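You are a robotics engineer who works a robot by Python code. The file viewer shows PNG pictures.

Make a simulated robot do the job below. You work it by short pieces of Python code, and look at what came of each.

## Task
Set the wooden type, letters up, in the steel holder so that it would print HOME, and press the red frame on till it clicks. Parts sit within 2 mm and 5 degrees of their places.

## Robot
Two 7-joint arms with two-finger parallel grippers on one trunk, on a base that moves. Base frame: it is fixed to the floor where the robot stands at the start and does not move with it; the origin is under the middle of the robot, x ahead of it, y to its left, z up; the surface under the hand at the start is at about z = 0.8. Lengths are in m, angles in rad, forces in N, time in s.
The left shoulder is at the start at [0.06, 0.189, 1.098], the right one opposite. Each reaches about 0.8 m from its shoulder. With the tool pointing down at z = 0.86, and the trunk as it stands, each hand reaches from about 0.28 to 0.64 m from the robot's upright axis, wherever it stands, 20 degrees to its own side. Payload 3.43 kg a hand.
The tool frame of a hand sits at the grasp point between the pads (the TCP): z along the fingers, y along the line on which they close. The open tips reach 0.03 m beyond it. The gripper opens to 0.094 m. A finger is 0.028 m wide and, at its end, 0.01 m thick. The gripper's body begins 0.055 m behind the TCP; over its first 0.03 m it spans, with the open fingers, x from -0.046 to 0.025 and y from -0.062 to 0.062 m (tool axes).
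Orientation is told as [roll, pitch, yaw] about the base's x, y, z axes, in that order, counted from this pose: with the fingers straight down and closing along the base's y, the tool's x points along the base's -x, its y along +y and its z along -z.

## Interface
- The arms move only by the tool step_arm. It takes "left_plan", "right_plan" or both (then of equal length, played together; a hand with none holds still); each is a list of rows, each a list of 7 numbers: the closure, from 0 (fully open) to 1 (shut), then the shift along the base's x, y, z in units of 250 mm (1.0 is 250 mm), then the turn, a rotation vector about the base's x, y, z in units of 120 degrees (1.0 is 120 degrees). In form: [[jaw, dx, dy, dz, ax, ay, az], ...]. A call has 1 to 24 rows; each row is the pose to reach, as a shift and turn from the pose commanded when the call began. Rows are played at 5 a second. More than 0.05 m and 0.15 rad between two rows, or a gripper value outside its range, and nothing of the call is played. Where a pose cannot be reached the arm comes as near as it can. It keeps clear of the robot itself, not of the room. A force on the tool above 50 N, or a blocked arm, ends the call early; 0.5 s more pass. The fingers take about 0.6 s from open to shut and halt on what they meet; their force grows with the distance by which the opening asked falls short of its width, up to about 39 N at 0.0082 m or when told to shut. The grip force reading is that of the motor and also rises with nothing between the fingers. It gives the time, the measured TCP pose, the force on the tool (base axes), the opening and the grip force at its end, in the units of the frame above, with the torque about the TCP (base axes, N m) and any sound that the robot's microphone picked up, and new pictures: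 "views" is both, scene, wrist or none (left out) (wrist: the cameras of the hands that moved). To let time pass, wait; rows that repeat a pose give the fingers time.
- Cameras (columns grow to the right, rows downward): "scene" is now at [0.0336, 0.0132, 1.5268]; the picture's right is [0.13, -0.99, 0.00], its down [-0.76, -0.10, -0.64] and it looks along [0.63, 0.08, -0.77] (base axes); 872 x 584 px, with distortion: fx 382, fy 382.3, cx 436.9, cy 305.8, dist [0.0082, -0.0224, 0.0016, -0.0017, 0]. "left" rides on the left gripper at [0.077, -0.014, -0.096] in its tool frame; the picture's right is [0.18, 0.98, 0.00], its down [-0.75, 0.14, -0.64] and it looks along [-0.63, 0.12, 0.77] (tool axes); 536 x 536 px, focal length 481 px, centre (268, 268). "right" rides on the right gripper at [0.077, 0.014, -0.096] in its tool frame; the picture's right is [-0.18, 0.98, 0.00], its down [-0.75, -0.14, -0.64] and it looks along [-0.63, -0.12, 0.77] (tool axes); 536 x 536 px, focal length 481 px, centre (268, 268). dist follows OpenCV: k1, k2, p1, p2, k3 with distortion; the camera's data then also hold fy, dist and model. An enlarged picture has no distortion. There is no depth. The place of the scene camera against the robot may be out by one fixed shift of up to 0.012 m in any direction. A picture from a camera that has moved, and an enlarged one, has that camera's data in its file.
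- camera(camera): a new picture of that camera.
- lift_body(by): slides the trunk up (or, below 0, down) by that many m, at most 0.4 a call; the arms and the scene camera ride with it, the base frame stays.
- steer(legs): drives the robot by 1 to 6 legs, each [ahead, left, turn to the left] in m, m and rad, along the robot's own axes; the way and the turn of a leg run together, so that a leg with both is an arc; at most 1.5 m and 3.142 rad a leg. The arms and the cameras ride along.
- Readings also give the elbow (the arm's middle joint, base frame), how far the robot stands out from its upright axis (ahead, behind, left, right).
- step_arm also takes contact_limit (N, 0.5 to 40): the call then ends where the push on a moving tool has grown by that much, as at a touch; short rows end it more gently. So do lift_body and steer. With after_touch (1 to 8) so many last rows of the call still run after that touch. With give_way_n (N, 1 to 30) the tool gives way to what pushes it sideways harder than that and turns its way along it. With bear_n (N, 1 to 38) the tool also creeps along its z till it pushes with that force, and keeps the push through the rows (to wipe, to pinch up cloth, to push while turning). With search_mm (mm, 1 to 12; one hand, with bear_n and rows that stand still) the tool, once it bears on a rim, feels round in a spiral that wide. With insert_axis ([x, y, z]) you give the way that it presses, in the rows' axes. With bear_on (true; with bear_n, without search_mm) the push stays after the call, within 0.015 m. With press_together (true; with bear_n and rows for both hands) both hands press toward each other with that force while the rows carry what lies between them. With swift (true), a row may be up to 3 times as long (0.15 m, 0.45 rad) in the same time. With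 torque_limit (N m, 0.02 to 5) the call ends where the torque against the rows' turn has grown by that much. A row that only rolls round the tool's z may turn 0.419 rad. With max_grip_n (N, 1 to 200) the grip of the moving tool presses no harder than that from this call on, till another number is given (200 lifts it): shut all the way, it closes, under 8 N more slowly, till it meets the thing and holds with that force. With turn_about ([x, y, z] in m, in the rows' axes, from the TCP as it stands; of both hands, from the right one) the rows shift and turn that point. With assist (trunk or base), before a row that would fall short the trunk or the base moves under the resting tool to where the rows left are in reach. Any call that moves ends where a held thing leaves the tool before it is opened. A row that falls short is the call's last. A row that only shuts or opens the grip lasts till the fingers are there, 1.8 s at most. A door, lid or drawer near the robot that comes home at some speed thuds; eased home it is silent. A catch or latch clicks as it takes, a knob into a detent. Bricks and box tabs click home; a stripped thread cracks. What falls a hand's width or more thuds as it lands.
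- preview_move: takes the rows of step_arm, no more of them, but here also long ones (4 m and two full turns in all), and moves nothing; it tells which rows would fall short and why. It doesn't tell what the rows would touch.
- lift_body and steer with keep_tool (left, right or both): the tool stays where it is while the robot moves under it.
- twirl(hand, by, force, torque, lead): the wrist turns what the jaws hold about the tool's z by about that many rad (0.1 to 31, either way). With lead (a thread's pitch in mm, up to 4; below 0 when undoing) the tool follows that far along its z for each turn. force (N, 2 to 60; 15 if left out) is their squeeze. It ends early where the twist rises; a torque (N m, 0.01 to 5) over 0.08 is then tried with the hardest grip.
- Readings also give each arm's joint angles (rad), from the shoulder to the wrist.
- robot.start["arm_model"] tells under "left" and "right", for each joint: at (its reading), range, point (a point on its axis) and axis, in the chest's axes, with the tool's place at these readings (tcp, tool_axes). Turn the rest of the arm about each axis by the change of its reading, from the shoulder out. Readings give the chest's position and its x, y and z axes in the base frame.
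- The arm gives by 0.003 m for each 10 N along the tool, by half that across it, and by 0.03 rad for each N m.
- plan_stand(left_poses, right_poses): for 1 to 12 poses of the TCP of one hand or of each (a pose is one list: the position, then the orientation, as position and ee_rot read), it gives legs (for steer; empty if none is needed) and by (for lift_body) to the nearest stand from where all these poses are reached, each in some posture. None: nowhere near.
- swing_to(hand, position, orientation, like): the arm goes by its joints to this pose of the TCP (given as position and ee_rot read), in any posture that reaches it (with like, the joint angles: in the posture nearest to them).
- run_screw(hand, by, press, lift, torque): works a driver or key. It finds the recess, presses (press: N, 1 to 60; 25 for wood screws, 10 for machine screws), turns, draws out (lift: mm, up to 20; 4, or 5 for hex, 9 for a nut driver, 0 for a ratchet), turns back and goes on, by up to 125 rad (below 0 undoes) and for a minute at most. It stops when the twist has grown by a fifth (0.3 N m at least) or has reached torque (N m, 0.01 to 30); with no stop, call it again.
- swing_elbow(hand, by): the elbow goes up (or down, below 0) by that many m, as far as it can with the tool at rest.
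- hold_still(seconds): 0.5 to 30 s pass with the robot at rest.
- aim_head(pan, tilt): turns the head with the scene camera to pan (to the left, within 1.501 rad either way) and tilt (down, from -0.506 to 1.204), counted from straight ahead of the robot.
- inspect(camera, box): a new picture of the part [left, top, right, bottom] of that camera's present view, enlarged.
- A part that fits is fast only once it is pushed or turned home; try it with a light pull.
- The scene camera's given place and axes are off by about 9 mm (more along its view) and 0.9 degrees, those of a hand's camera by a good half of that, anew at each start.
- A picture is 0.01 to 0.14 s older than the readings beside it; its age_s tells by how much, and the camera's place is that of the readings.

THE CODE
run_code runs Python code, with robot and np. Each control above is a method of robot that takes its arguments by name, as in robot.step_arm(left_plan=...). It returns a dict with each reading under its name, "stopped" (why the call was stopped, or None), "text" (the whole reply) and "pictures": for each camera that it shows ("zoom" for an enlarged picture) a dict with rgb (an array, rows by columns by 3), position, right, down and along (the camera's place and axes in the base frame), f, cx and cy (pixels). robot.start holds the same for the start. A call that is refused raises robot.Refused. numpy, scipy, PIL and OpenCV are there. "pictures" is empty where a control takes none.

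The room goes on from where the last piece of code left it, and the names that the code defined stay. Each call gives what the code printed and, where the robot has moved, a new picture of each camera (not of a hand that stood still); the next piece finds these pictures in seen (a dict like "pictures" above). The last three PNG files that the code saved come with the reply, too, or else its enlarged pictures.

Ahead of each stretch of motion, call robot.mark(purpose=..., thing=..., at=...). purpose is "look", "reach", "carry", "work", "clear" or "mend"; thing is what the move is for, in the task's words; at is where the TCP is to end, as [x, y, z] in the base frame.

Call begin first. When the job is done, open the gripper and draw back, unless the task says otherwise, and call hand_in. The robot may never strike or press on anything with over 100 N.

Request:
begin()

```text
The code runs in /workdir/runs/start0.
time: 0.0
left_position: [0.4272, 0.3062, 1.0356]
left_ee_rot: [-0.001, 0.001, 0.0]
left_contact_force: [-0.3, 0.3, -0.9]
left_torque: [0.01, 0.01, -0.01]
left_finger_gap: 0.0939
left_grip_force: 0.1
left_joint angles: [0.307, 0.232, 0.283, 1.688, 0.0, 0.937, -0.307]
left_elbow: [0.1946, 0.235, 1.373]
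right_position: [0.3459, -0.0582, 1.0676]
right_ee_rot: [0.001, 0.001, 0.0]
right_contact_force: [0.0, 0.4, -0.7]
right_torque: [0.02, 0.03, -0.06]
right_finger_gap: 0.0941
right_grip_force: 0.0
right_joint angles: [-0.429, 0.037, 0.175, 1.984, 0.0, 0.946, 0.429]
right_elbow: [0.1248, -0.156, 1.4032]
trunk travel left (down, up): [-0.67, 0.32]
robot x, y, heading: [0.0042, 0.0032, 0.003]
stands out: [0.476, 0.23, 0.368, 0.275]
chest position: [0.002, -0.0005, 1.098]
chest axes: [[1.0, 0.0, -0.0011], [0.0, 1.0, -0.0006], [0.0011, 0.0006, 1.0]]
head pan, tilt: [0.134, 0.876]
at 0 s; pictures: scene, right, left
```

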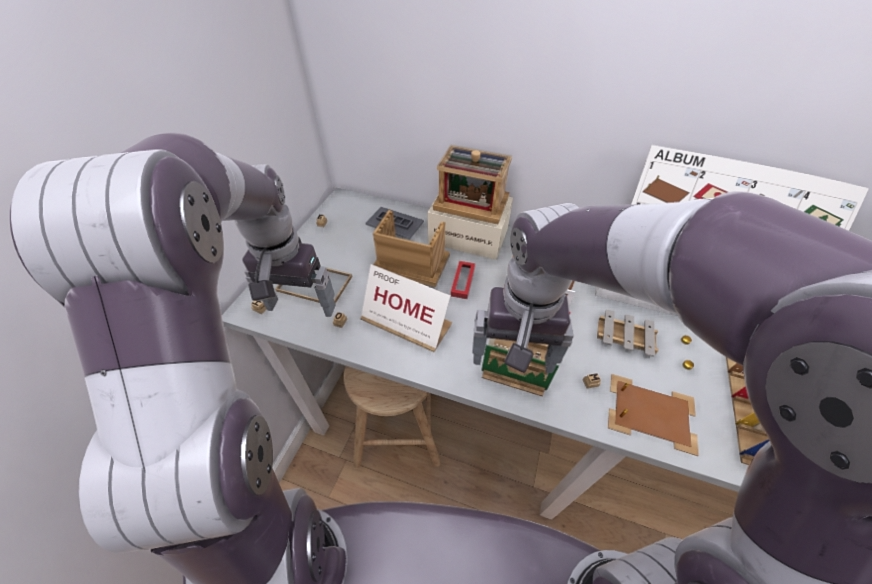

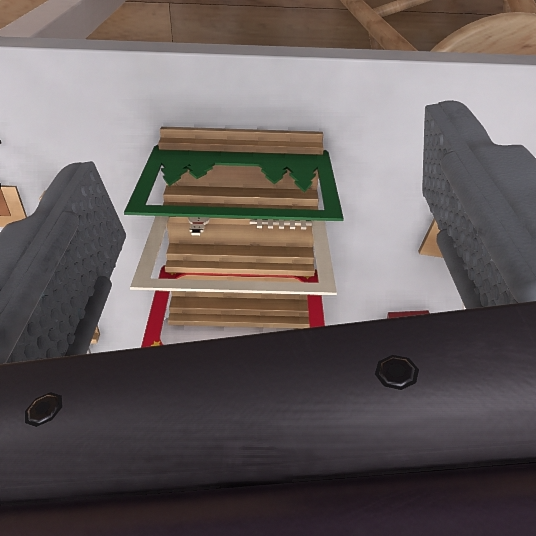

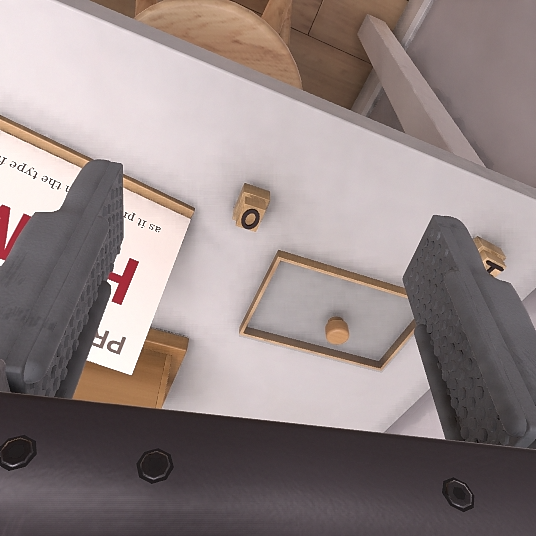

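```python
from PIL import Image
print(robot.start.keys())
for k,v in robot.start['pictures'].items():
    print(k,{a:b for a,b in v.items() if a!='rgb'})
print(robot.start['arm_model'])
Z={}
def zoom(cam,box,name):
    r=robot.inspect(camera=cam,box=box)
    p=r['pictures']['zoom']; Z[name]=p
    Image.fromarray(p['rgb']).save(name+'.png')
    print(name,p['rgb'].shape,{a:b for a,b in p.items() if a!='rgb'})
    return p
zoom('scene',[300,170,500,320],'z1')
zoom('scene',[220,230,420,380],'z2')
zoom('scene',[540,270,780,470],'z3')
```

```text
dict_keys(['stopped', 'text', 'time', 'left_position', 'left_ee_rot', 'left_contact_force', 'left_torque', 'left_finger_gap', 'left_grip_force', 'left_joint angles', 'left_elbow', 'right_position', 'right_ee_rot', 'right_contact_force', 'right_torque', 'right_finger_gap', 'right_grip_force', 'right_joint angles', 'right_elbow', 'trunk travel left (down, up)', 'robot x, y, heading', 'stands out', 'chest position', 'chest axes', 'head pan, tilt', 'pictures', 'arm_model'])
scene {'position': array([0.0336, 0.0132, 1.5268]), 'right': array([ 1.333e-01, -9.911e-01,  4.000e-04]), 'down': array([-0.7625, -0.1028, -0.6388]), 'along': array([ 0.6331,  0.0848, -0.7694]), 'f': 382.0, 'cx': 436.9, 'cy': 305.8, 'fy': 382.3, 'dist': array([ 0.0082, -0.0224,  0.0016, -0.0017,  0.    ]), 'model': 'radial', 'age_s': 0.05}
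right {'position': array([ 0.2707, -0.0443,  1.1656]), 'right': array([ 1.843e-01,  9.828e-01, -8.000e-04]), 'down': array([ 0.7542, -0.1409,  0.6414]), 'along': array([ 0.6303, -0.1187, -0.7672]), 'f': 481.3, 'cx': 268.0, 'cy': 268.0, 'age_s': 0.027}
left {'position': array([0.3515, 0.2921, 1.1333]), 'right': array([-1.856e-01,  9.826e-01, -3.000e-04]), 'down': array([0.7546, 0.1427, 0.6404]), 'along': array([ 0.6294,  0.1187, -0.7681]), 'f': 481.3, 'cx': 268.0, 'cy': 268.0, 'age_s': 0.041}
{'left': {'at': [0.30735, 0.23248, 0.28362, 1.68738, -0.00017, 0.93811, -0.30735], 'range': [[-2.25147, 2.25147], [-0.31416, 2.70526], [-0.45379, 1.65806], [0.03491, 2.56563], [-2.86234, 2.86234], [-2.00713, 0.95993], [-3.00197, 3.00197]], 'point': [[0.0589, 0.1882, -0.0994], [0.0588, 0.1882, 0.0006], [0.0934, 0.1991, 0.1551], [0.1967, 0.2319, 0.2762], [0.2828, 0.2592, 0.2531], [0.4243, 0.3042, 0.1446], [0.4244, 0.3042, 0.0746]], 'axis': [[-0.0011, -0.0006, 1.0], [-0.3025, 0.9531, 0.0002], [-0.3025, 0.9531, 0.0002], [-0.3025, 0.9531, 0.0002], [-0.7693, -0.2443, 0.5903], [-0.3025, 0.9532, 0.0003], [-0.0011, -0.0007, 1.0]], 'slides': [False, False, False, False, False, False, False], 'tcp': [0.4246, 0.3043, -0.0604], 'tool_axes': [[-1.0, 0.0, -0.0011], [0.0, 1.0, 0.0007], [0.0011, 0.0007, -1.0]]}, 'right': {'at': [-0.42865, 0.03613, 0.17488, 1.98496, -0.00017, 0.94562, 0.42865], 'range': [[-2.25147, 2.25147], [-0.31416, 2.70526], [-0.45379, 1.65806], [0.03491, 2.56563], [-2.86234, 2.86234], [-2.00713, 0.95993], [-3.00197, 3.00197]], 'point': [[0.0589, -0.1894, -0.0996], [0.0588, -0.1895, 0.0004], [0.0638, -0.1872, 0.159], [0.1247, -0.1594, 0.3071], [0.207, -0.1217, 0.2847], [0.3428, -0.0597, 0.1772], [0.3429, -0.0597, 0.1072]], 'axis': [[0.0011, 0.0006, -1.0], [-0.4157, 0.9095, 0.0001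], [-0.4157, 0.9095, 0.0001], [-0.4157, 0.9095, 0.0001], [0.7381, 0.3374, -0.5843], [-0.4157, 0.9095, 0.0], [0.0012, 0.0005, -1.0]], 'slides': [False, False, False, False, False, False, False], 'tcp': [0.343, -0.0596, -0.0278], 'tool_axes': [[-1.0, -0.0001, -0.0012], [-0.0001, 1.0, 0.0005], [0.0012, 0.0005, -1.0]]}}
z1 (583, 872, 3) {'position': array([0.0336, 0.0132, 1.5268]), 'right': array([ 1.333e-01, -9.911e-01,  4.000e-04]), 'down': array([-0.7625, -0.1028, -0.6388]), 'along': array([ 0.6331,  0.0848, -0.7694]), 'f': 1485.4, 'cx': 578.4, 'cy': 528.4, 'age_s': 0.05}
z2 (583, 872, 3) {'position': array([0.0336, 0.0132, 1.5268]), 'right': array([ 1.333e-01, -9.911e-01,  4.000e-04]), 'down': array([-0.7625, -0.1028, -0.6388]), 'along': array([ 0.6331,  0.0848, -0.7694]), 'f': 1486.3, 'cx': 889.7, 'cy': 295.1, 'age_s': 0.05}
z3 (583, 872, 3) {'position': array([0.0336, 0.0132, 1.5268]), 'right': array([ 1.333e-01, -9.911e-01,  4.000e-04]), 'down': array([-0.7625, -0.1028, -0.6388]), 'along': array([ 0.6331,  0.0848, -0.7694]), 'f': 1098.1, 'cx': -215.0, 'cy': 105.4, 'age_s': 0.05}
at 0 s; pictures: z1.png, z2.png, z3.png
```

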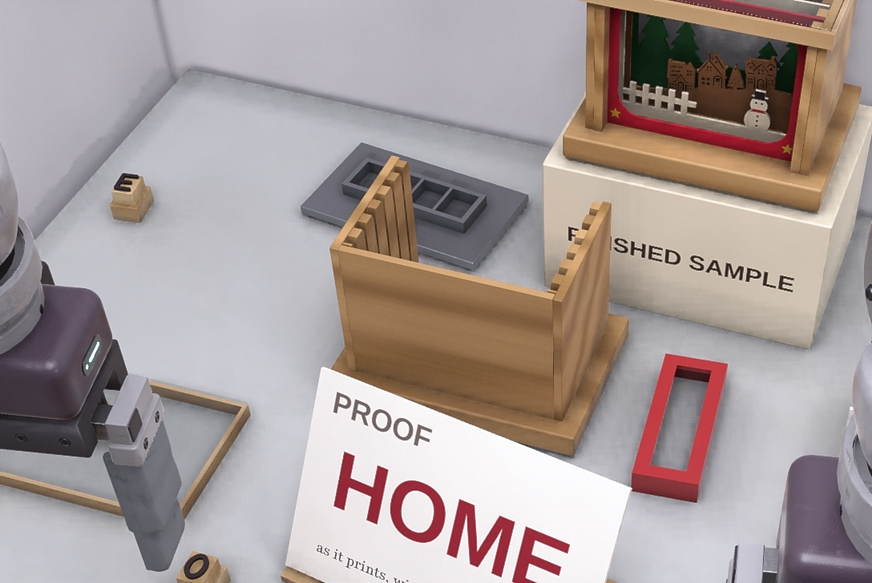

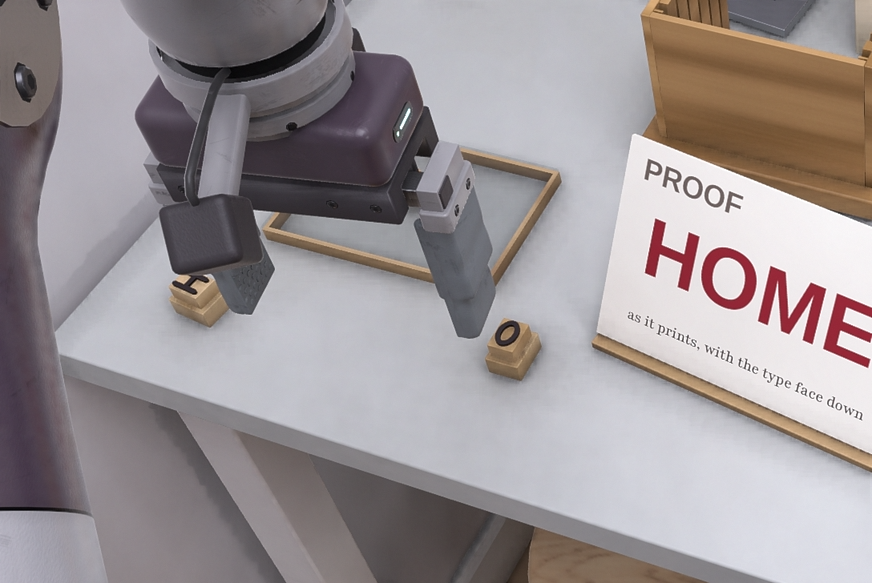

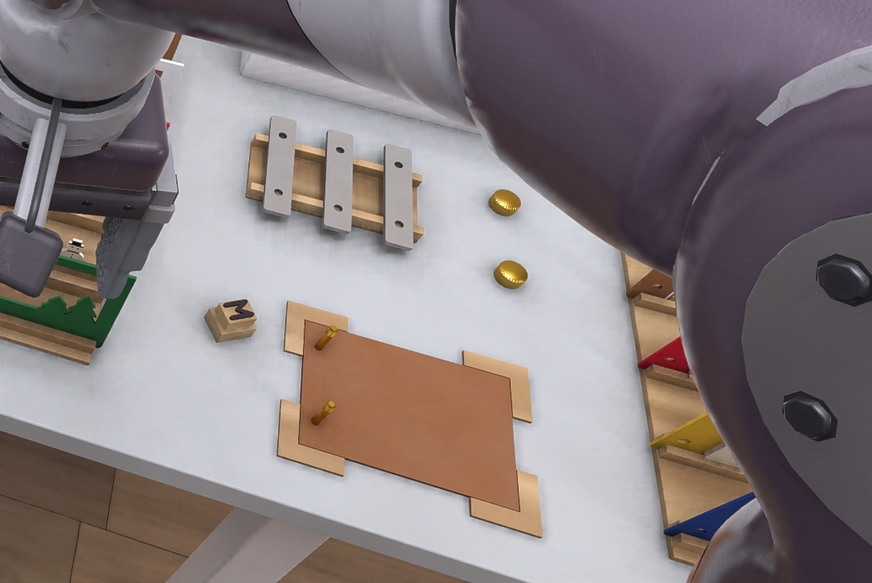

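```python
zoom('scene',[355,195,435,250],'h')
zoom('scene',[440,255,490,305],'fr')
zoom('scene',[350,255,460,355],'card')
```

```text
h (583, 872, 3) {'position': array([0.0336, 0.0132, 1.5268]), 'right': array([ 1.333e-01, -9.911e-01,  4.000e-04]), 'down': array([-0.7625, -0.1028, -0.6388]), 'along': array([ 0.6331,  0.0848, -0.7694]), 'f': 4052.7, 'cx': 879.8, 'cy': 1175.3, 'age_s': 0.05}
fr (583, 872, 3) {'position': array([0.0336, 0.0132, 1.5268]), 'right': array([ 1.333e-01, -9.911e-01,  4.000e-04]), 'down': array([-0.7625, -0.1028, -0.6388]), 'along': array([ 0.6331,  0.0848, -0.7694]), 'f': 4453.2, 'cx': 108.4, 'cy': 592.6, 'age_s': 0.05}
card (583, 872, 3) {'position': array([0.0336, 0.0132, 1.5268]), 'right': array([ 1.333e-01, -9.911e-01,  4.000e-04]), 'down': array([-0.7625, -0.1028, -0.6388]), 'along': array([ 0.6331,  0.0848, -0.7694]), 'f': 2228.8, 'cx': 621.4, 'cy': 296.5, 'age_s': 0.05}
at 0 s; pictures: h.png, fr.png, card.png
```

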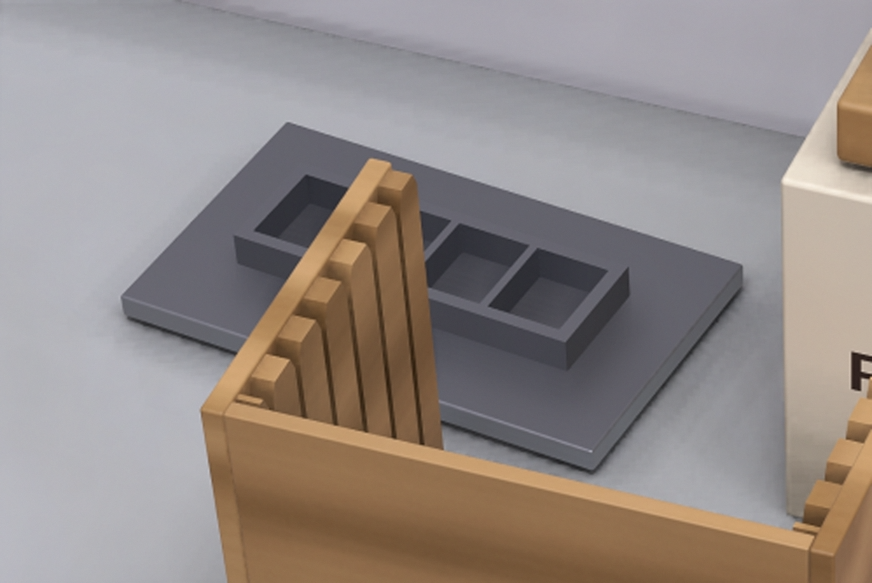

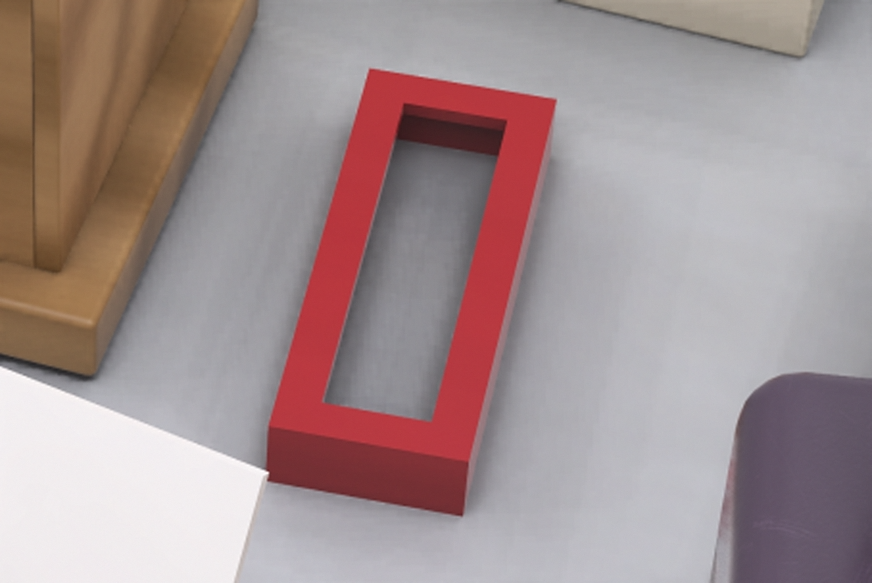

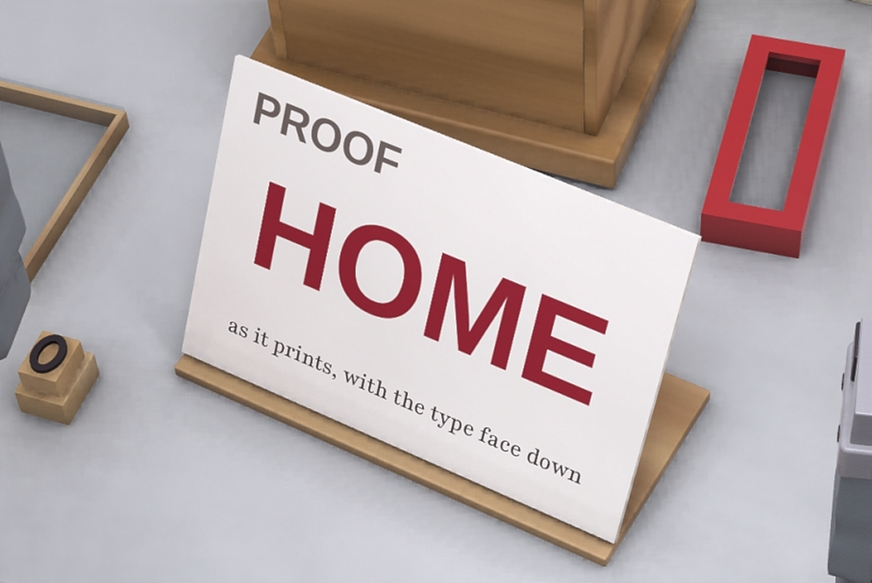

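```python
ps=[zoom('scene',[300,205,345,235],'E'),zoom('scene',[238,291,283,321],'H'),zoom('scene',[318,304,363,334],'O'),zoom('scene',[569,365,614,395],'M')]
im=np.vstack([np.hstack([ps[0]['rgb'],ps[1]['rgb']]),np.hstack([ps[2]['rgb'],ps[3]['rgb']])])
Image.fromarray(im).save('all.png')
zoom('left',[205,160,300,255],'Ol')
zoom('left',[440,215,535,310],'Hl')
```

```text
E (583, 872, 3) {'position': array([0.0336, 0.0132, 1.5268]), 'right': array([ 1.333e-01, -9.911e-01,  4.000e-04]), 'down': array([-0.7625, -0.1028, -0.6388]), 'along': array([ 0.6331,  0.0848, -0.7694]), 'f': 4952.4, 'cx': 1916.4, 'cy': 1402.8, 'age_s': 0.05}
H (583, 872, 3) {'position': array([0.0336, 0.0132, 1.5268]), 'right': array([ 1.333e-01, -9.911e-01,  4.000e-04]), 'down': array([-0.7625, -0.1028, -0.6388]), 'along': array([ 0.6331,  0.0848, -0.7694]), 'f': 4952.4, 'cx': 2715.9, 'cy': 291.0, 'age_s': 0.05}
O (583, 872, 3) {'position': array([0.0336, 0.0132, 1.5268]), 'right': array([ 1.333e-01, -9.911e-01,  4.000e-04]), 'down': array([-0.7625, -0.1028, -0.6388]), 'along': array([ 0.6331,  0.0848, -0.7694]), 'f': 4952.4, 'cx': 1683.0, 'cy': 121.7, 'age_s': 0.05}
M (583, 872, 3) {'position': array([0.0336, 0.0132, 1.5268]), 'right': array([ 1.333e-01, -9.911e-01,  4.000e-04]), 'down': array([-0.7625, -0.1028, -0.6388]), 'along': array([ 0.6331,  0.0848, -0.7694]), 'f': 4952.4, 'cx': -1570.3, 'cy': -668.2, 'age_s': 0.05}
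Ol (536, 536, 3) {'position': array([0.3515, 0.2921, 1.1333]), 'right': array([-1.856e-01,  9.826e-01, -3.000e-04]), 'down': array([0.7546, 0.1427, 0.6404]), 'along': array([ 0.6294,  0.1187, -0.7681]), 'f': 2715.5, 'cx': 355.5, 'cy': 609.3, 'age_s': 0.041}
Hl (536, 536, 3) {'position': array([0.3515, 0.2921, 1.1333]), 'right': array([-1.856e-01,  9.826e-01, -3.000e-04]), 'down': array([0.7546, 0.1427, 0.6404]), 'along': array([ 0.6294,  0.1187, -0.7681]), 'f': 2715.5, 'cx': -970.4, 'cy': 299.0, 'age_s': 0.041}
at 0 s; pictures: all.png, Ol.png, Hl.png
```

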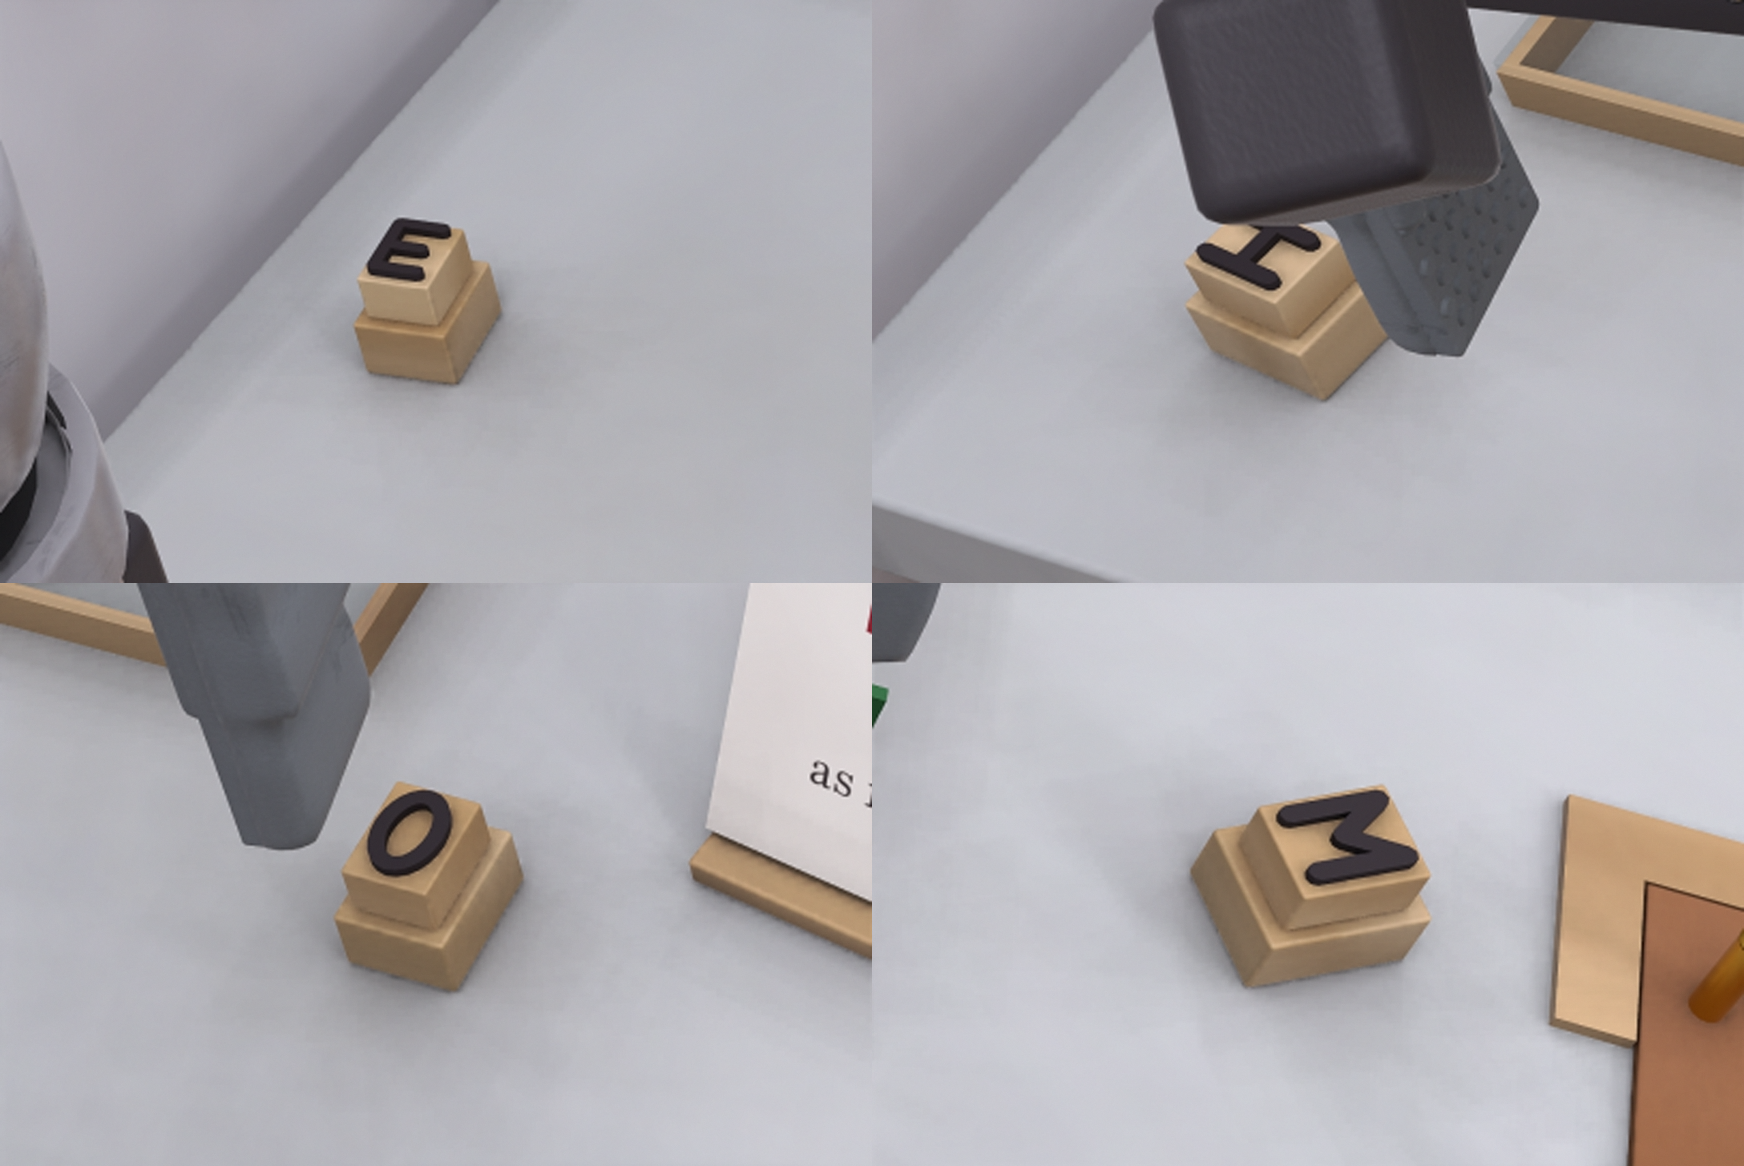

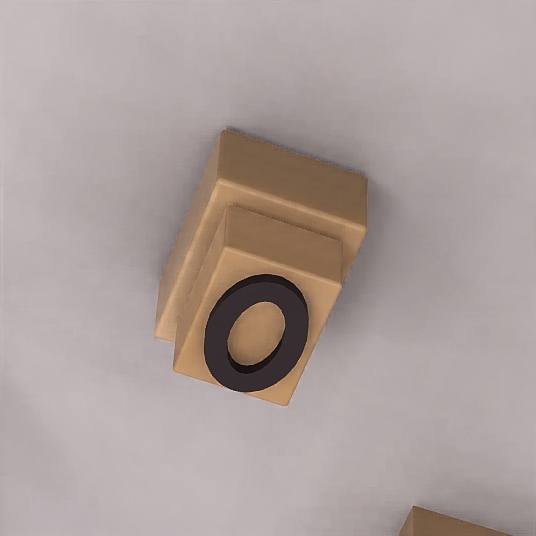

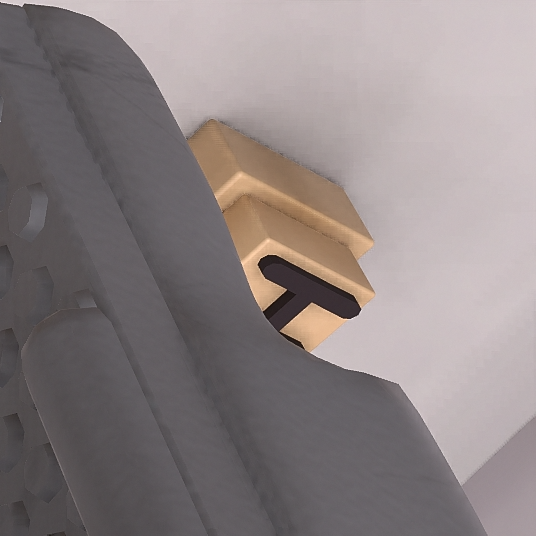

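```python
import cv2
def ray(p,u,v):
    if 'dist' in p:
        K=np.array([[p['f'],0,p['cx']],[0,p['fy'],p['cy']],[0,0,1]])
        x,y=cv2.undistortPoints(np.array([[[u,v]]],float),K,np.array(p['dist']))[0,0]
    else:
        x=(u-p['cx'])/p['f'];y=(v-p['cy'])/p['f']
    d=np.array(p['along'])+x*np.array(p['right'])+y*np.array(p['down'])
    return np.array(p['position']),d/np.linalg.norm(d)
def onz(p,u,v,z):
    o,d=ray(p,u,v);return o+d*(z-o[2])/d[2]
def proj(p,P):
    P=np.atleast_2d(P)-np.array(p['position'])
    z=P@np.array(p['along']);x=P@np.array(p['right'])/z;y=P@np.array(p['down'])/z
    if 'dist' in p:
        k1,k2,p1,p2,k3=p['dist'];r2=x*x+y*y;k=1+k1*r2+k2*r2*r2+k3*r2**3
        x,y=x*k+2*p1*x*y+p2*(r2+2*x*x),y*k+p1*(r2+2*y*y)+2*p2*x*y
    return np.stack([p['cx']+p['f']*x,p['cy']+p.get('fy',p['f'])*y],-1)
def tri(obs):
    A=np.zeros((3,3));b=np.zeros(3);R=[]
    for p,u,v in obs:
        o,d=ray(p,u,v);M=np.eye(3)-np.outer(d,d);A+=M;b+=M@o;R.append((o,M))
    X=np.linalg.solve(A,b)
    return X,[float(np.linalg.norm(M@(X-o))) for o,M in R]
np.set_printoptions(precision=4,suppress=True)
# O top corners
print(tri([(Z['O'],342,873-583),(Z['Ol'],341,283)]))
print(tri([(Z['O'],428,895-583),(Z['Ol'],226,246)]))
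print(tri([(Z['O'],482,803-583),(Z['Ol'],174,370)]))
print(tri([(Z['O'],398,781-583),(Z['Ol'],287,406)]))
print('bottom',tri([(Z['O'],456,992-583),(Z['Ol'],223,129)]))
print('bottom',tri([(Z['O'],350,963-583),(Z['Ol'],367,177)]))
def topview(p,z,x0,x1,y0,y1,res):
    xs=np.arange(x1,x0,-res);ys=np.arange(y1,y0,-res)
    X,Y=np.meshgrid(xs,ys,indexing='ij')
    uv=proj(p,np.stack([X.ravel(),Y.ravel(),np.full(X.size,z)],-1)).reshape(X.shape+(2,)).astype(np.float32)
    return cv2.remap(p['rgb'],uv[...,0],uv[...,1],cv2.INTER_CUBIC)
S0=robot.start['pictures']['scene']
t=topview(S0,0.8,0.1,1.1,-0.7,0.8,0.001).copy()
for x in np.arange(0.1,1.11,0.1):
    r=int(round((1.1-x)*1000));cv2.line(t,(0,r),(1500,r),(0,255,255),1);cv2.putText(t,'%.1f'%x,(0,r-2),0,0.5,(0,0,255),1)
for y in np.arange(-0.7,0.81,0.1):
    c=int(round((0.8-y)*1000));cv2.line(t,(c,0),(c,1000),(0,255,255),1);cv2.putText(t,'%.1f'%y,(c+2,12),0,0.5,(0,0,255),1)
Image.fromarray(t).save('top.png')
```

```text
(array([0.5533, 0.3292, 0.8119]), [0.00303320686170285, 0.0030332068617029578])
(array([0.551 , 0.3125, 0.811 ]), [0.0029184759242567348, 0.0029184759242565834])
(array([0.5709, 0.308 , 0.8139]), [0.002853333628707571, 0.0028533336287075326])
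(array([0.5737, 0.3248, 0.8143]), [0.0029458071406894826, 0.00294580714068931])
bottom (array([0.5471, 0.3107, 0.7864]), [0.002827465955392286, 0.0028274659553918797])
bottom (array([0.552 , 0.3329, 0.7849]), [0.002810550997989672, 0.002810550997989694])
at 0 s; pictures: top.png
```

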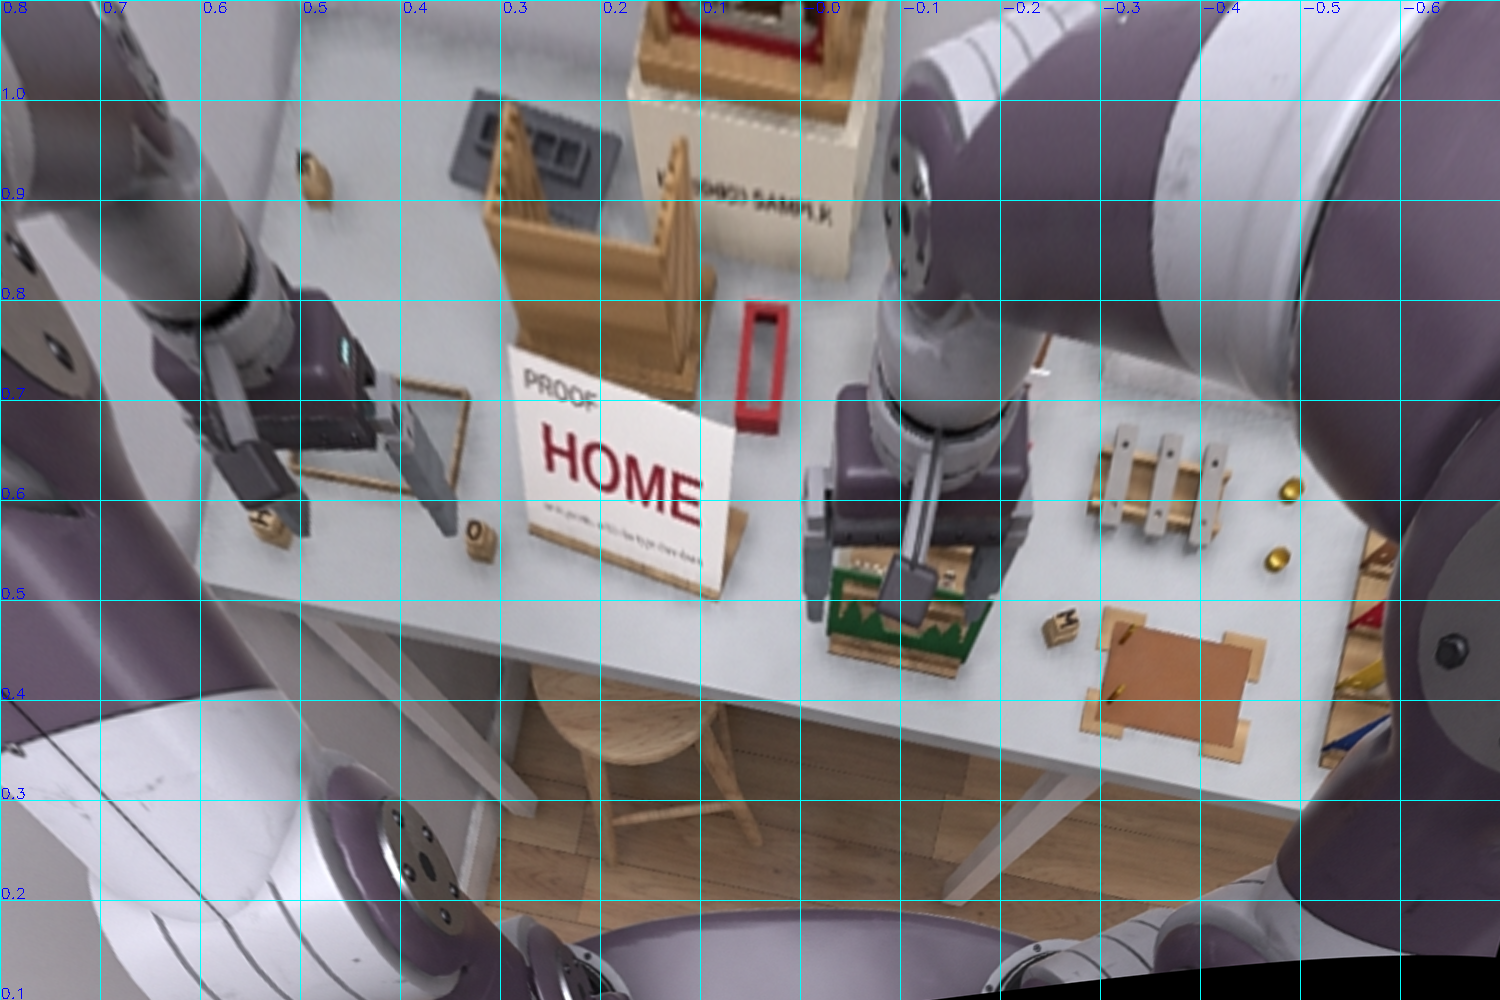

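```python
zt=0.79
for n,(u,v) in dict(stool1=(358,465),stool2=(437,466),tleg1=(320,433),tleg2=(548,518),wallfloor1=(280,478),wallfloor2=(325,400)).items():
    print(n,onz(S0,u,v,0))
for n,(u,v) in dict(c1=(223,322),c2=(335,188),e=(740,486)).items(): print(n,onz(S0,u,v,zt))
for z in (0.15,0.25,0.35,0.9,1.0,1.1): print('basefront',z,onz(S0,420,503,z))
print('holder plate',[onz(Z['h'],u,v,zt+0.006) for u,v in [(288,122),(742,265),(592,453),(122,297)]])
print('holder rim',[onz(Z['h'],u,v,zt+0.016) for u,v in [(234,236),(566,341),(629,267)]])
print('frame',[onz(Z['fr'],u,v,zt+0.018) for u,v in [(370,68),(556,99),(468,461),(268,425)]])
print('E',onz(Z['E'],413,255,zt+0.027),'H',onz(Z['H'],1270-872,258,zt+0.027),'O',onz(Z['O'],412,838-583,zt+0.027),'M',onz(Z['M'],1343-872,840-583,zt+0.027))
zoom('scene',[260,340,620,580],'floor')
zoom('scene',[400,130,560,280],'sample')
zoom('scene',[440,250,620,410],'rack')
```

```text
stool1 [0.4606 0.3761 0.    ]
stool2 [0.497 0.074 0.   ]
tleg1 [0.5622 0.5622 0.    ]
tleg2 [ 0.3726 -0.3414  0.    ]
wallfloor1 [0.3756 0.6551 0.    ]
wallfloor2 [0.7043 0.5883 0.    ]
c1 [0.5211 0.5995 0.79  ]
c2 [1.1049 0.5027 0.79  ]
e [ 0.2932 -0.5094  0.79  ]
basefront 0.15 [0.3286 0.1076 0.15  ]
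basefront 0.25 [0.3072 0.1007 0.25  ]
basefront 0.35 [0.2857 0.0938 0.35  ]
basefront 0.9 [0.1679 0.0562 0.9   ]
basefront 1.0 [0.1465 0.0493 1.    ]
basefront 1.1 [0.125  0.0424 1.1   ]
holder plate [array([1.0168, 0.3235, 0.796 ]), array([0.9674, 0.1785, 0.796 ]), array([0.8803, 0.2066, 0.796 ]), array([0.9293, 0.3518, 0.796 ])]
holder rim [array([0.9483, 0.3224, 0.806 ]), array([0.9146, 0.2196, 0.806 ]), array([0.9495, 0.2079, 0.806 ])]
frame [array([0.7903, 0.0533, 0.808 ]), array([0.7858, 0.0097, 0.808 ]), array([0.6719, 0.0207, 0.808 ]), array([0.6764, 0.0645, 0.808 ])]
E [0.9123 0.4809 0.817 ] H [0.5676 0.5227 0.817 ] O [0.5554 0.3167 0.817 ] M [ 0.4694 -0.2607  0.817 ]
floor (583, 872, 3) {'position': array([0.0336, 0.0132, 1.5268]), 'right': array([ 0.1333, -0.9911,  0.0004]), 'down': array([-0.7625, -0.1028, -0.6388]), 'along': array([ 0.6331,  0.0848, -0.7694]), 'f': 921.6, 'cx': 426.4, 'cy': -81.2, 'age_s': 0.05}
sample (583, 872, 3) {'position': array([0.0336, 0.0132, 1.5268]), 'right': array([ 0.1333, -0.9911,  0.0004]), 'down': array([-0.7625, -0.1028, -0.6388]), 'along': array([ 0.6331,  0.0848, -0.7694]), 'f': 1481.5, 'cx': 267.9, 'cy': 683.5, 'age_s': 0.05}
rack (583, 872, 3) {'position': array([0.0336, 0.0132, 1.5268]), 'right': array([ 0.1333, -0.9911,  0.0004]), 'down': array([-0.7625, -0.1028, -0.6388]), 'along': array([ 0.6331,  0.0848, -0.7694]), 'f': 1393.5, 'cx': 95.6, 'cy': 204.1, 'age_s': 0.05}
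at 0 s; pictures: floor.png, sample.png, rack.png
```

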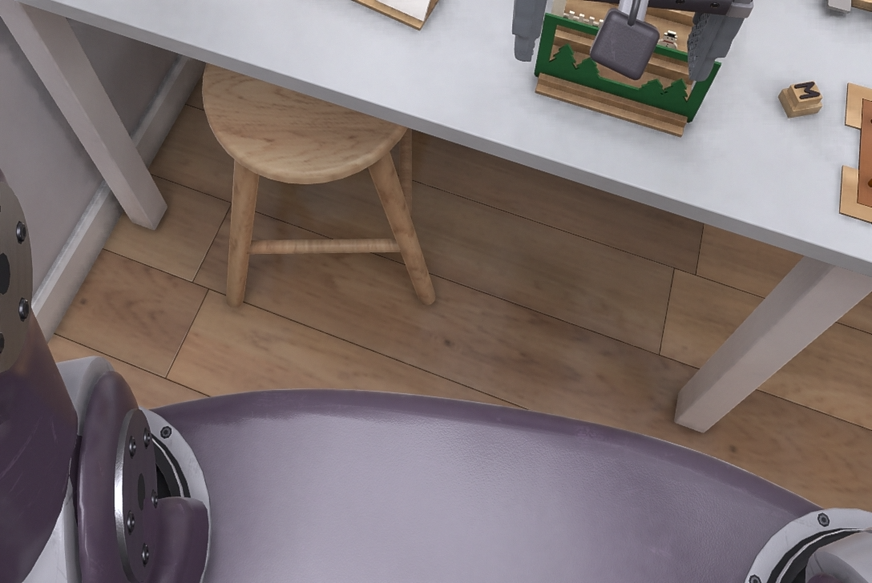

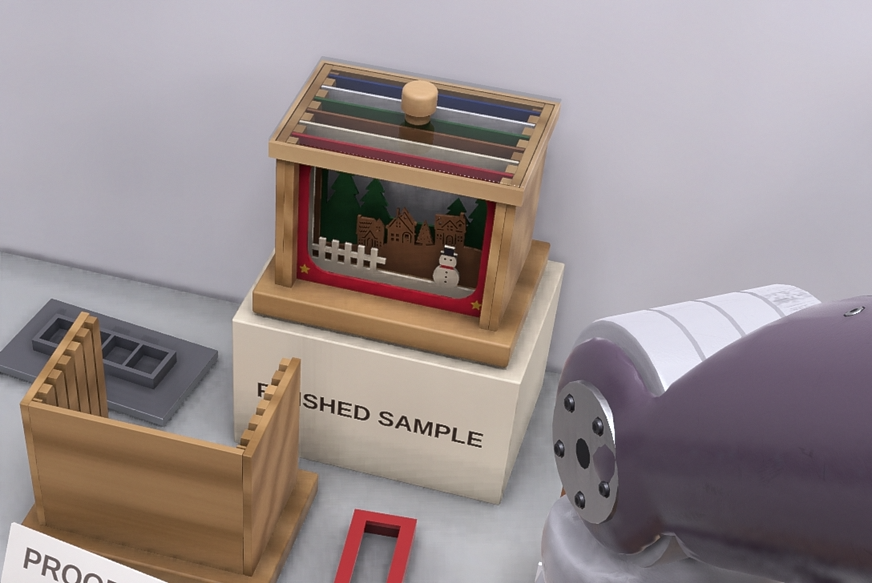

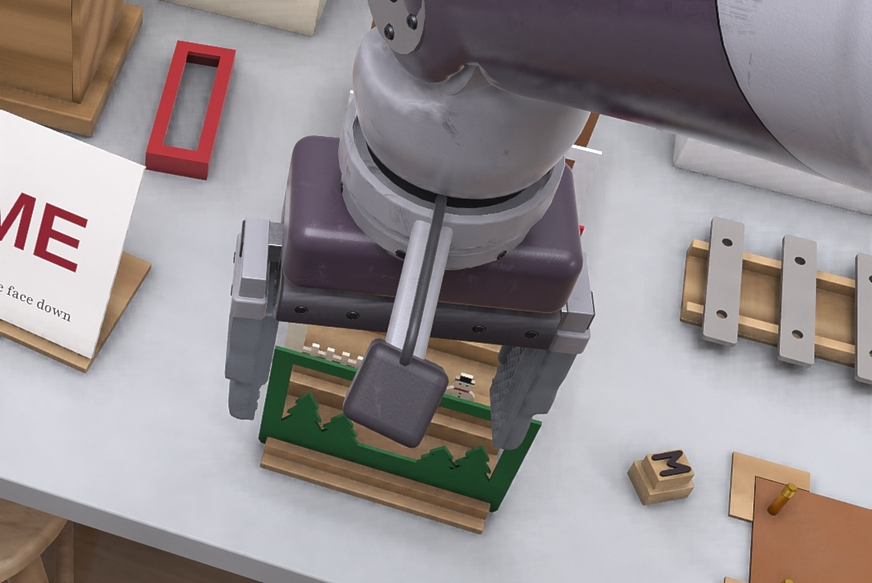

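```python
d2r=np.pi/180
def ps(L=None,R=None):
    try:
        kw={}
        if L: kw['left_poses']=L
        if R: kw['right_poses']=R
        r=robot.plan_stand(**kw);print(r['text']);return r
    except robot.Refused as e: print('ref',e)
hold=[[0.96,0.30,0.835,0,0,-108*d2r],[0.936,0.228,0.835,0,0,-108*d2r],[0.95,0.26,0.99,0,0,-108*d2r]]
E=[[0.912,0.481,0.83,0,0,90*d2r]]
r=ps(hold); print(r.keys())
ps(hold+E)
ps(hold+E+[[0.469,-0.261,0.83,0,0,-155*d2r],[0.73,0.037,0.83,0,0,-5*d2r],[0.568,0.523,0.83,0,0,-30*d2r]])
ps(None,hold)
```

```text
legs: None
by: None
dict_keys(['stopped', 'text', 'legs', 'by', 'pictures'])
legs: None
by: None
legs: None
by: None
legs: None
by: None
at 0 s; pictures: scene
```

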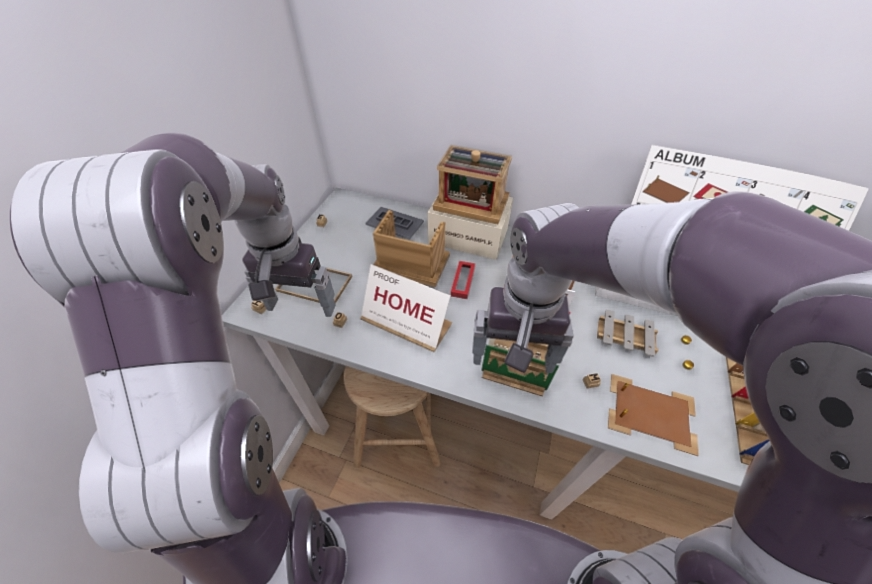

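```python
import time
for x in (0.7,0.8,0.85,0.9,0.93,0.96):
    t0=time.time()
    r=robot.plan_stand(left_poses=[[x,0.27,0.835,0,0,-108*d2r]]);print(x,r['legs'],r['by'],round(time.time()-t0,1))
for p in hold+E:
    r=robot.plan_stand(left_poses=[p]);print(np.array(p),r['legs'],r['by'])
```

```text
0.7 [[0.225, 0.0, 0.0]] 0.0 0.6
0.8 [[0.15, 0.15, 0.0], [0.0, 0.0, -1.047]] 0.0 0.6
0.85 [[0.225, 0.075, 0.0], [0.0, 0.0, -1.047]] 0.0 0.6
0.9 [[0.225, 0.075, 0.0], [0.0, 0.0, -1.047]] 0.0 0.5
0.93 [[0.225, 0.075, 0.0], [0.0, 0.0, -1.047]] 0.0 0.5
0.96 None None 0.5
[ 0.96   0.3    0.835  0.     0.    -1.885] None None
[ 0.936  0.228  0.835  0.     0.    -1.885] [[0.225, 0.075, 0.0], [0.0, 0.0, -1.047]] 0.0
[ 0.95   0.26   0.99   0.     0.    -1.885] [[0.225, 0.075, 0.0], [0.0, 0.0, -1.047]] 0.2
[0.912  0.481  0.83   0.     0.     1.5708] None None
at 0 s; pictures: scene
```

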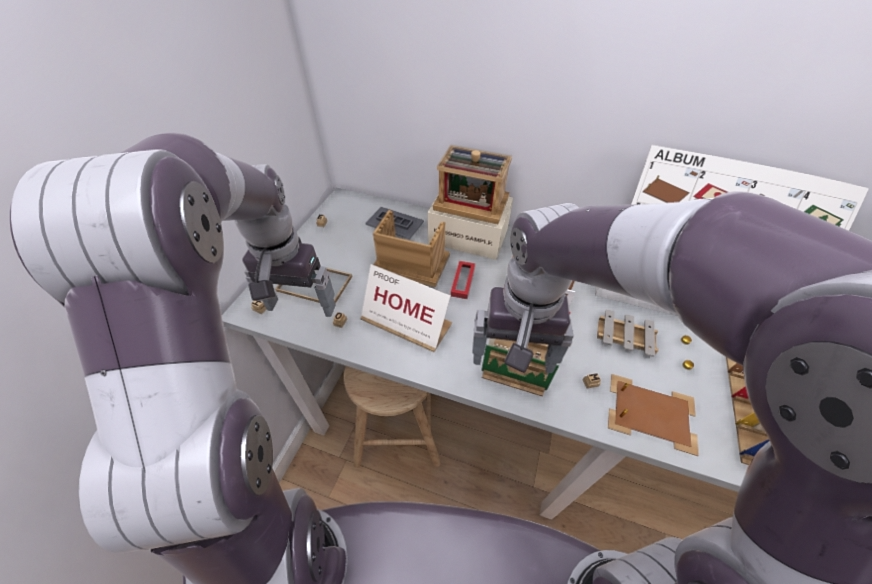

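```python
from scipy.spatial.transform import Rotation as Rot
from scipy.optimize import least_squares
AM=robot.start['arm_model']
def fk(side,q):
    m=AM[side];R=np.eye(3);t=np.zeros(3);pts=[]
    for i in range(7):
        p=np.array(m['point'][i]);a=np.array(m['axis'][i]);a=a/np.linalg.norm(a)
        pts.append(R@p+t)
        Ri=Rot.from_rotvec(a*(q[i]-m['at'][i])).as_matrix()
        t=t+R@(p-Ri@p);R=R@Ri
    return R@np.array(m['tcp'])+t,R@np.array(m['tool_axes']).T,np.array(pts)
P=np.array(AM['left']['point']);print(np.linalg.norm(np.diff(P,axis=0),axis=1),np.linalg.norm(P[5]-P[3]))
best=[]
for q3 in np.linspace(-0.45,0.5,20):
    for q4 in np.linspace(0.035,0.6,20):
        _,_,pts=fk('left',[0,1.5,q3,q4,0,0,0]);best.append((np.linalg.norm(pts[5]-pts[1]),q3,q4))
print(max(best))
for p in ([0.6,-0.9,0.85,0,0,0],[-0.9,-0.3,0.85,0,0,0],[0.85,0.48,0.835,0,0,1.57],[0.88,0.48,0.835,0,0,1.57],[0.8,0.48,0.835,0,0,1.57],[0.75,0.48,0.835,0,0,1.57],[0.568,0.523,0.83,0,0,-0.5],[0.555,0.317,0.83,0,0,-1.8],[0.73,0.037,0.83,0,0,0],[0.95,0.1,0.835,0,0,-1.88],[0.97,0.1,0.835,0,0,-1.88],[1.0,0.0,0.835,0,0,-1.88]):
    r=robot.plan_stand(left_poses=[p]);print(np.array(p),r['legs'],r['by'])
for z in (0.42,0.45,0.48): print([onz(Z['floor'],u,v,z) for u,v in [(203,85),(300,172),(400,128)]])
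```

```text
[0.1    0.1587 0.1625 0.0932 0.1839 0.07  ] 0.2726675814980578
(np.float64(0.5938761564542071), np.float64(-0.20000000000000004), np.float64(0.33236842105263154))
[ 0.6  -0.9   0.85  0.    0.    0.  ] [[0.15, -0.9, 0.0]] 0.0
[-0.9  -0.3   0.85  0.    0.    0.  ] [[-0.3, -0.375, 0.0], [0.0, 0.0, 1.047]] 0.0
[0.85  0.48  0.835 0.    0.    1.57 ] [[0.225, 0.375, 0.0], [0.0, 0.0, -1.571]] 0.0
[0.88  0.48  0.835 0.    0.    1.57 ] [[0.225, 0.375, 0.0], [0.0, 0.0, -1.571]] 0.0
[0.8   0.48  0.835 0.    0.    1.57 ] [[0.15, 0.3, 0.0], [0.0, 0.0, -1.047]] 0.0
[0.75  0.48  0.835 0.    0.    1.57 ] [[0.15, 0.225, 0.0], [0.0, 0.0, -0.524]] 0.0
[ 0.568  0.523  0.83   0.     0.    -0.5  ] [[0.075, 0.15, 0.0]] 0.0
[ 0.555  0.317  0.83   0.     0.    -1.8  ] [[0.075, 0.0, 0.0]] 0.0
[0.73  0.037 0.83  0.    0.    0.   ] [[0.225, 0.0, 0.0]] 0.0
[ 0.95   0.1    0.835  0.     0.    -1.88 ] [[0.225, 0.075, 0.0], [0.0, 0.0, -1.047]] 0.0
[ 0.97   0.1    0.835  0.     0.    -1.88 ] [[0.225, 0.075, 0.0], [0.0, 0.0, -1.047]] 0.0
[ 1.     0.     0.835  0.     0.    -1.88 ] None None
[array([0.6132, 0.3967, 0.42  ]), array([0.5083, 0.2387, 0.42  ]), array([0.5858, 0.122 , 0.42  ])]
[array([0.5975, 0.3863, 0.45  ]), array([0.4955, 0.2325, 0.45  ]), array([0.5708, 0.119 , 0.45  ])]
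[array([0.5818, 0.3759, 0.48  ]), array([0.4826, 0.2264, 0.48  ]), array([0.5558, 0.1161, 0.48  ])]
at 0 s; pictures: scene
```

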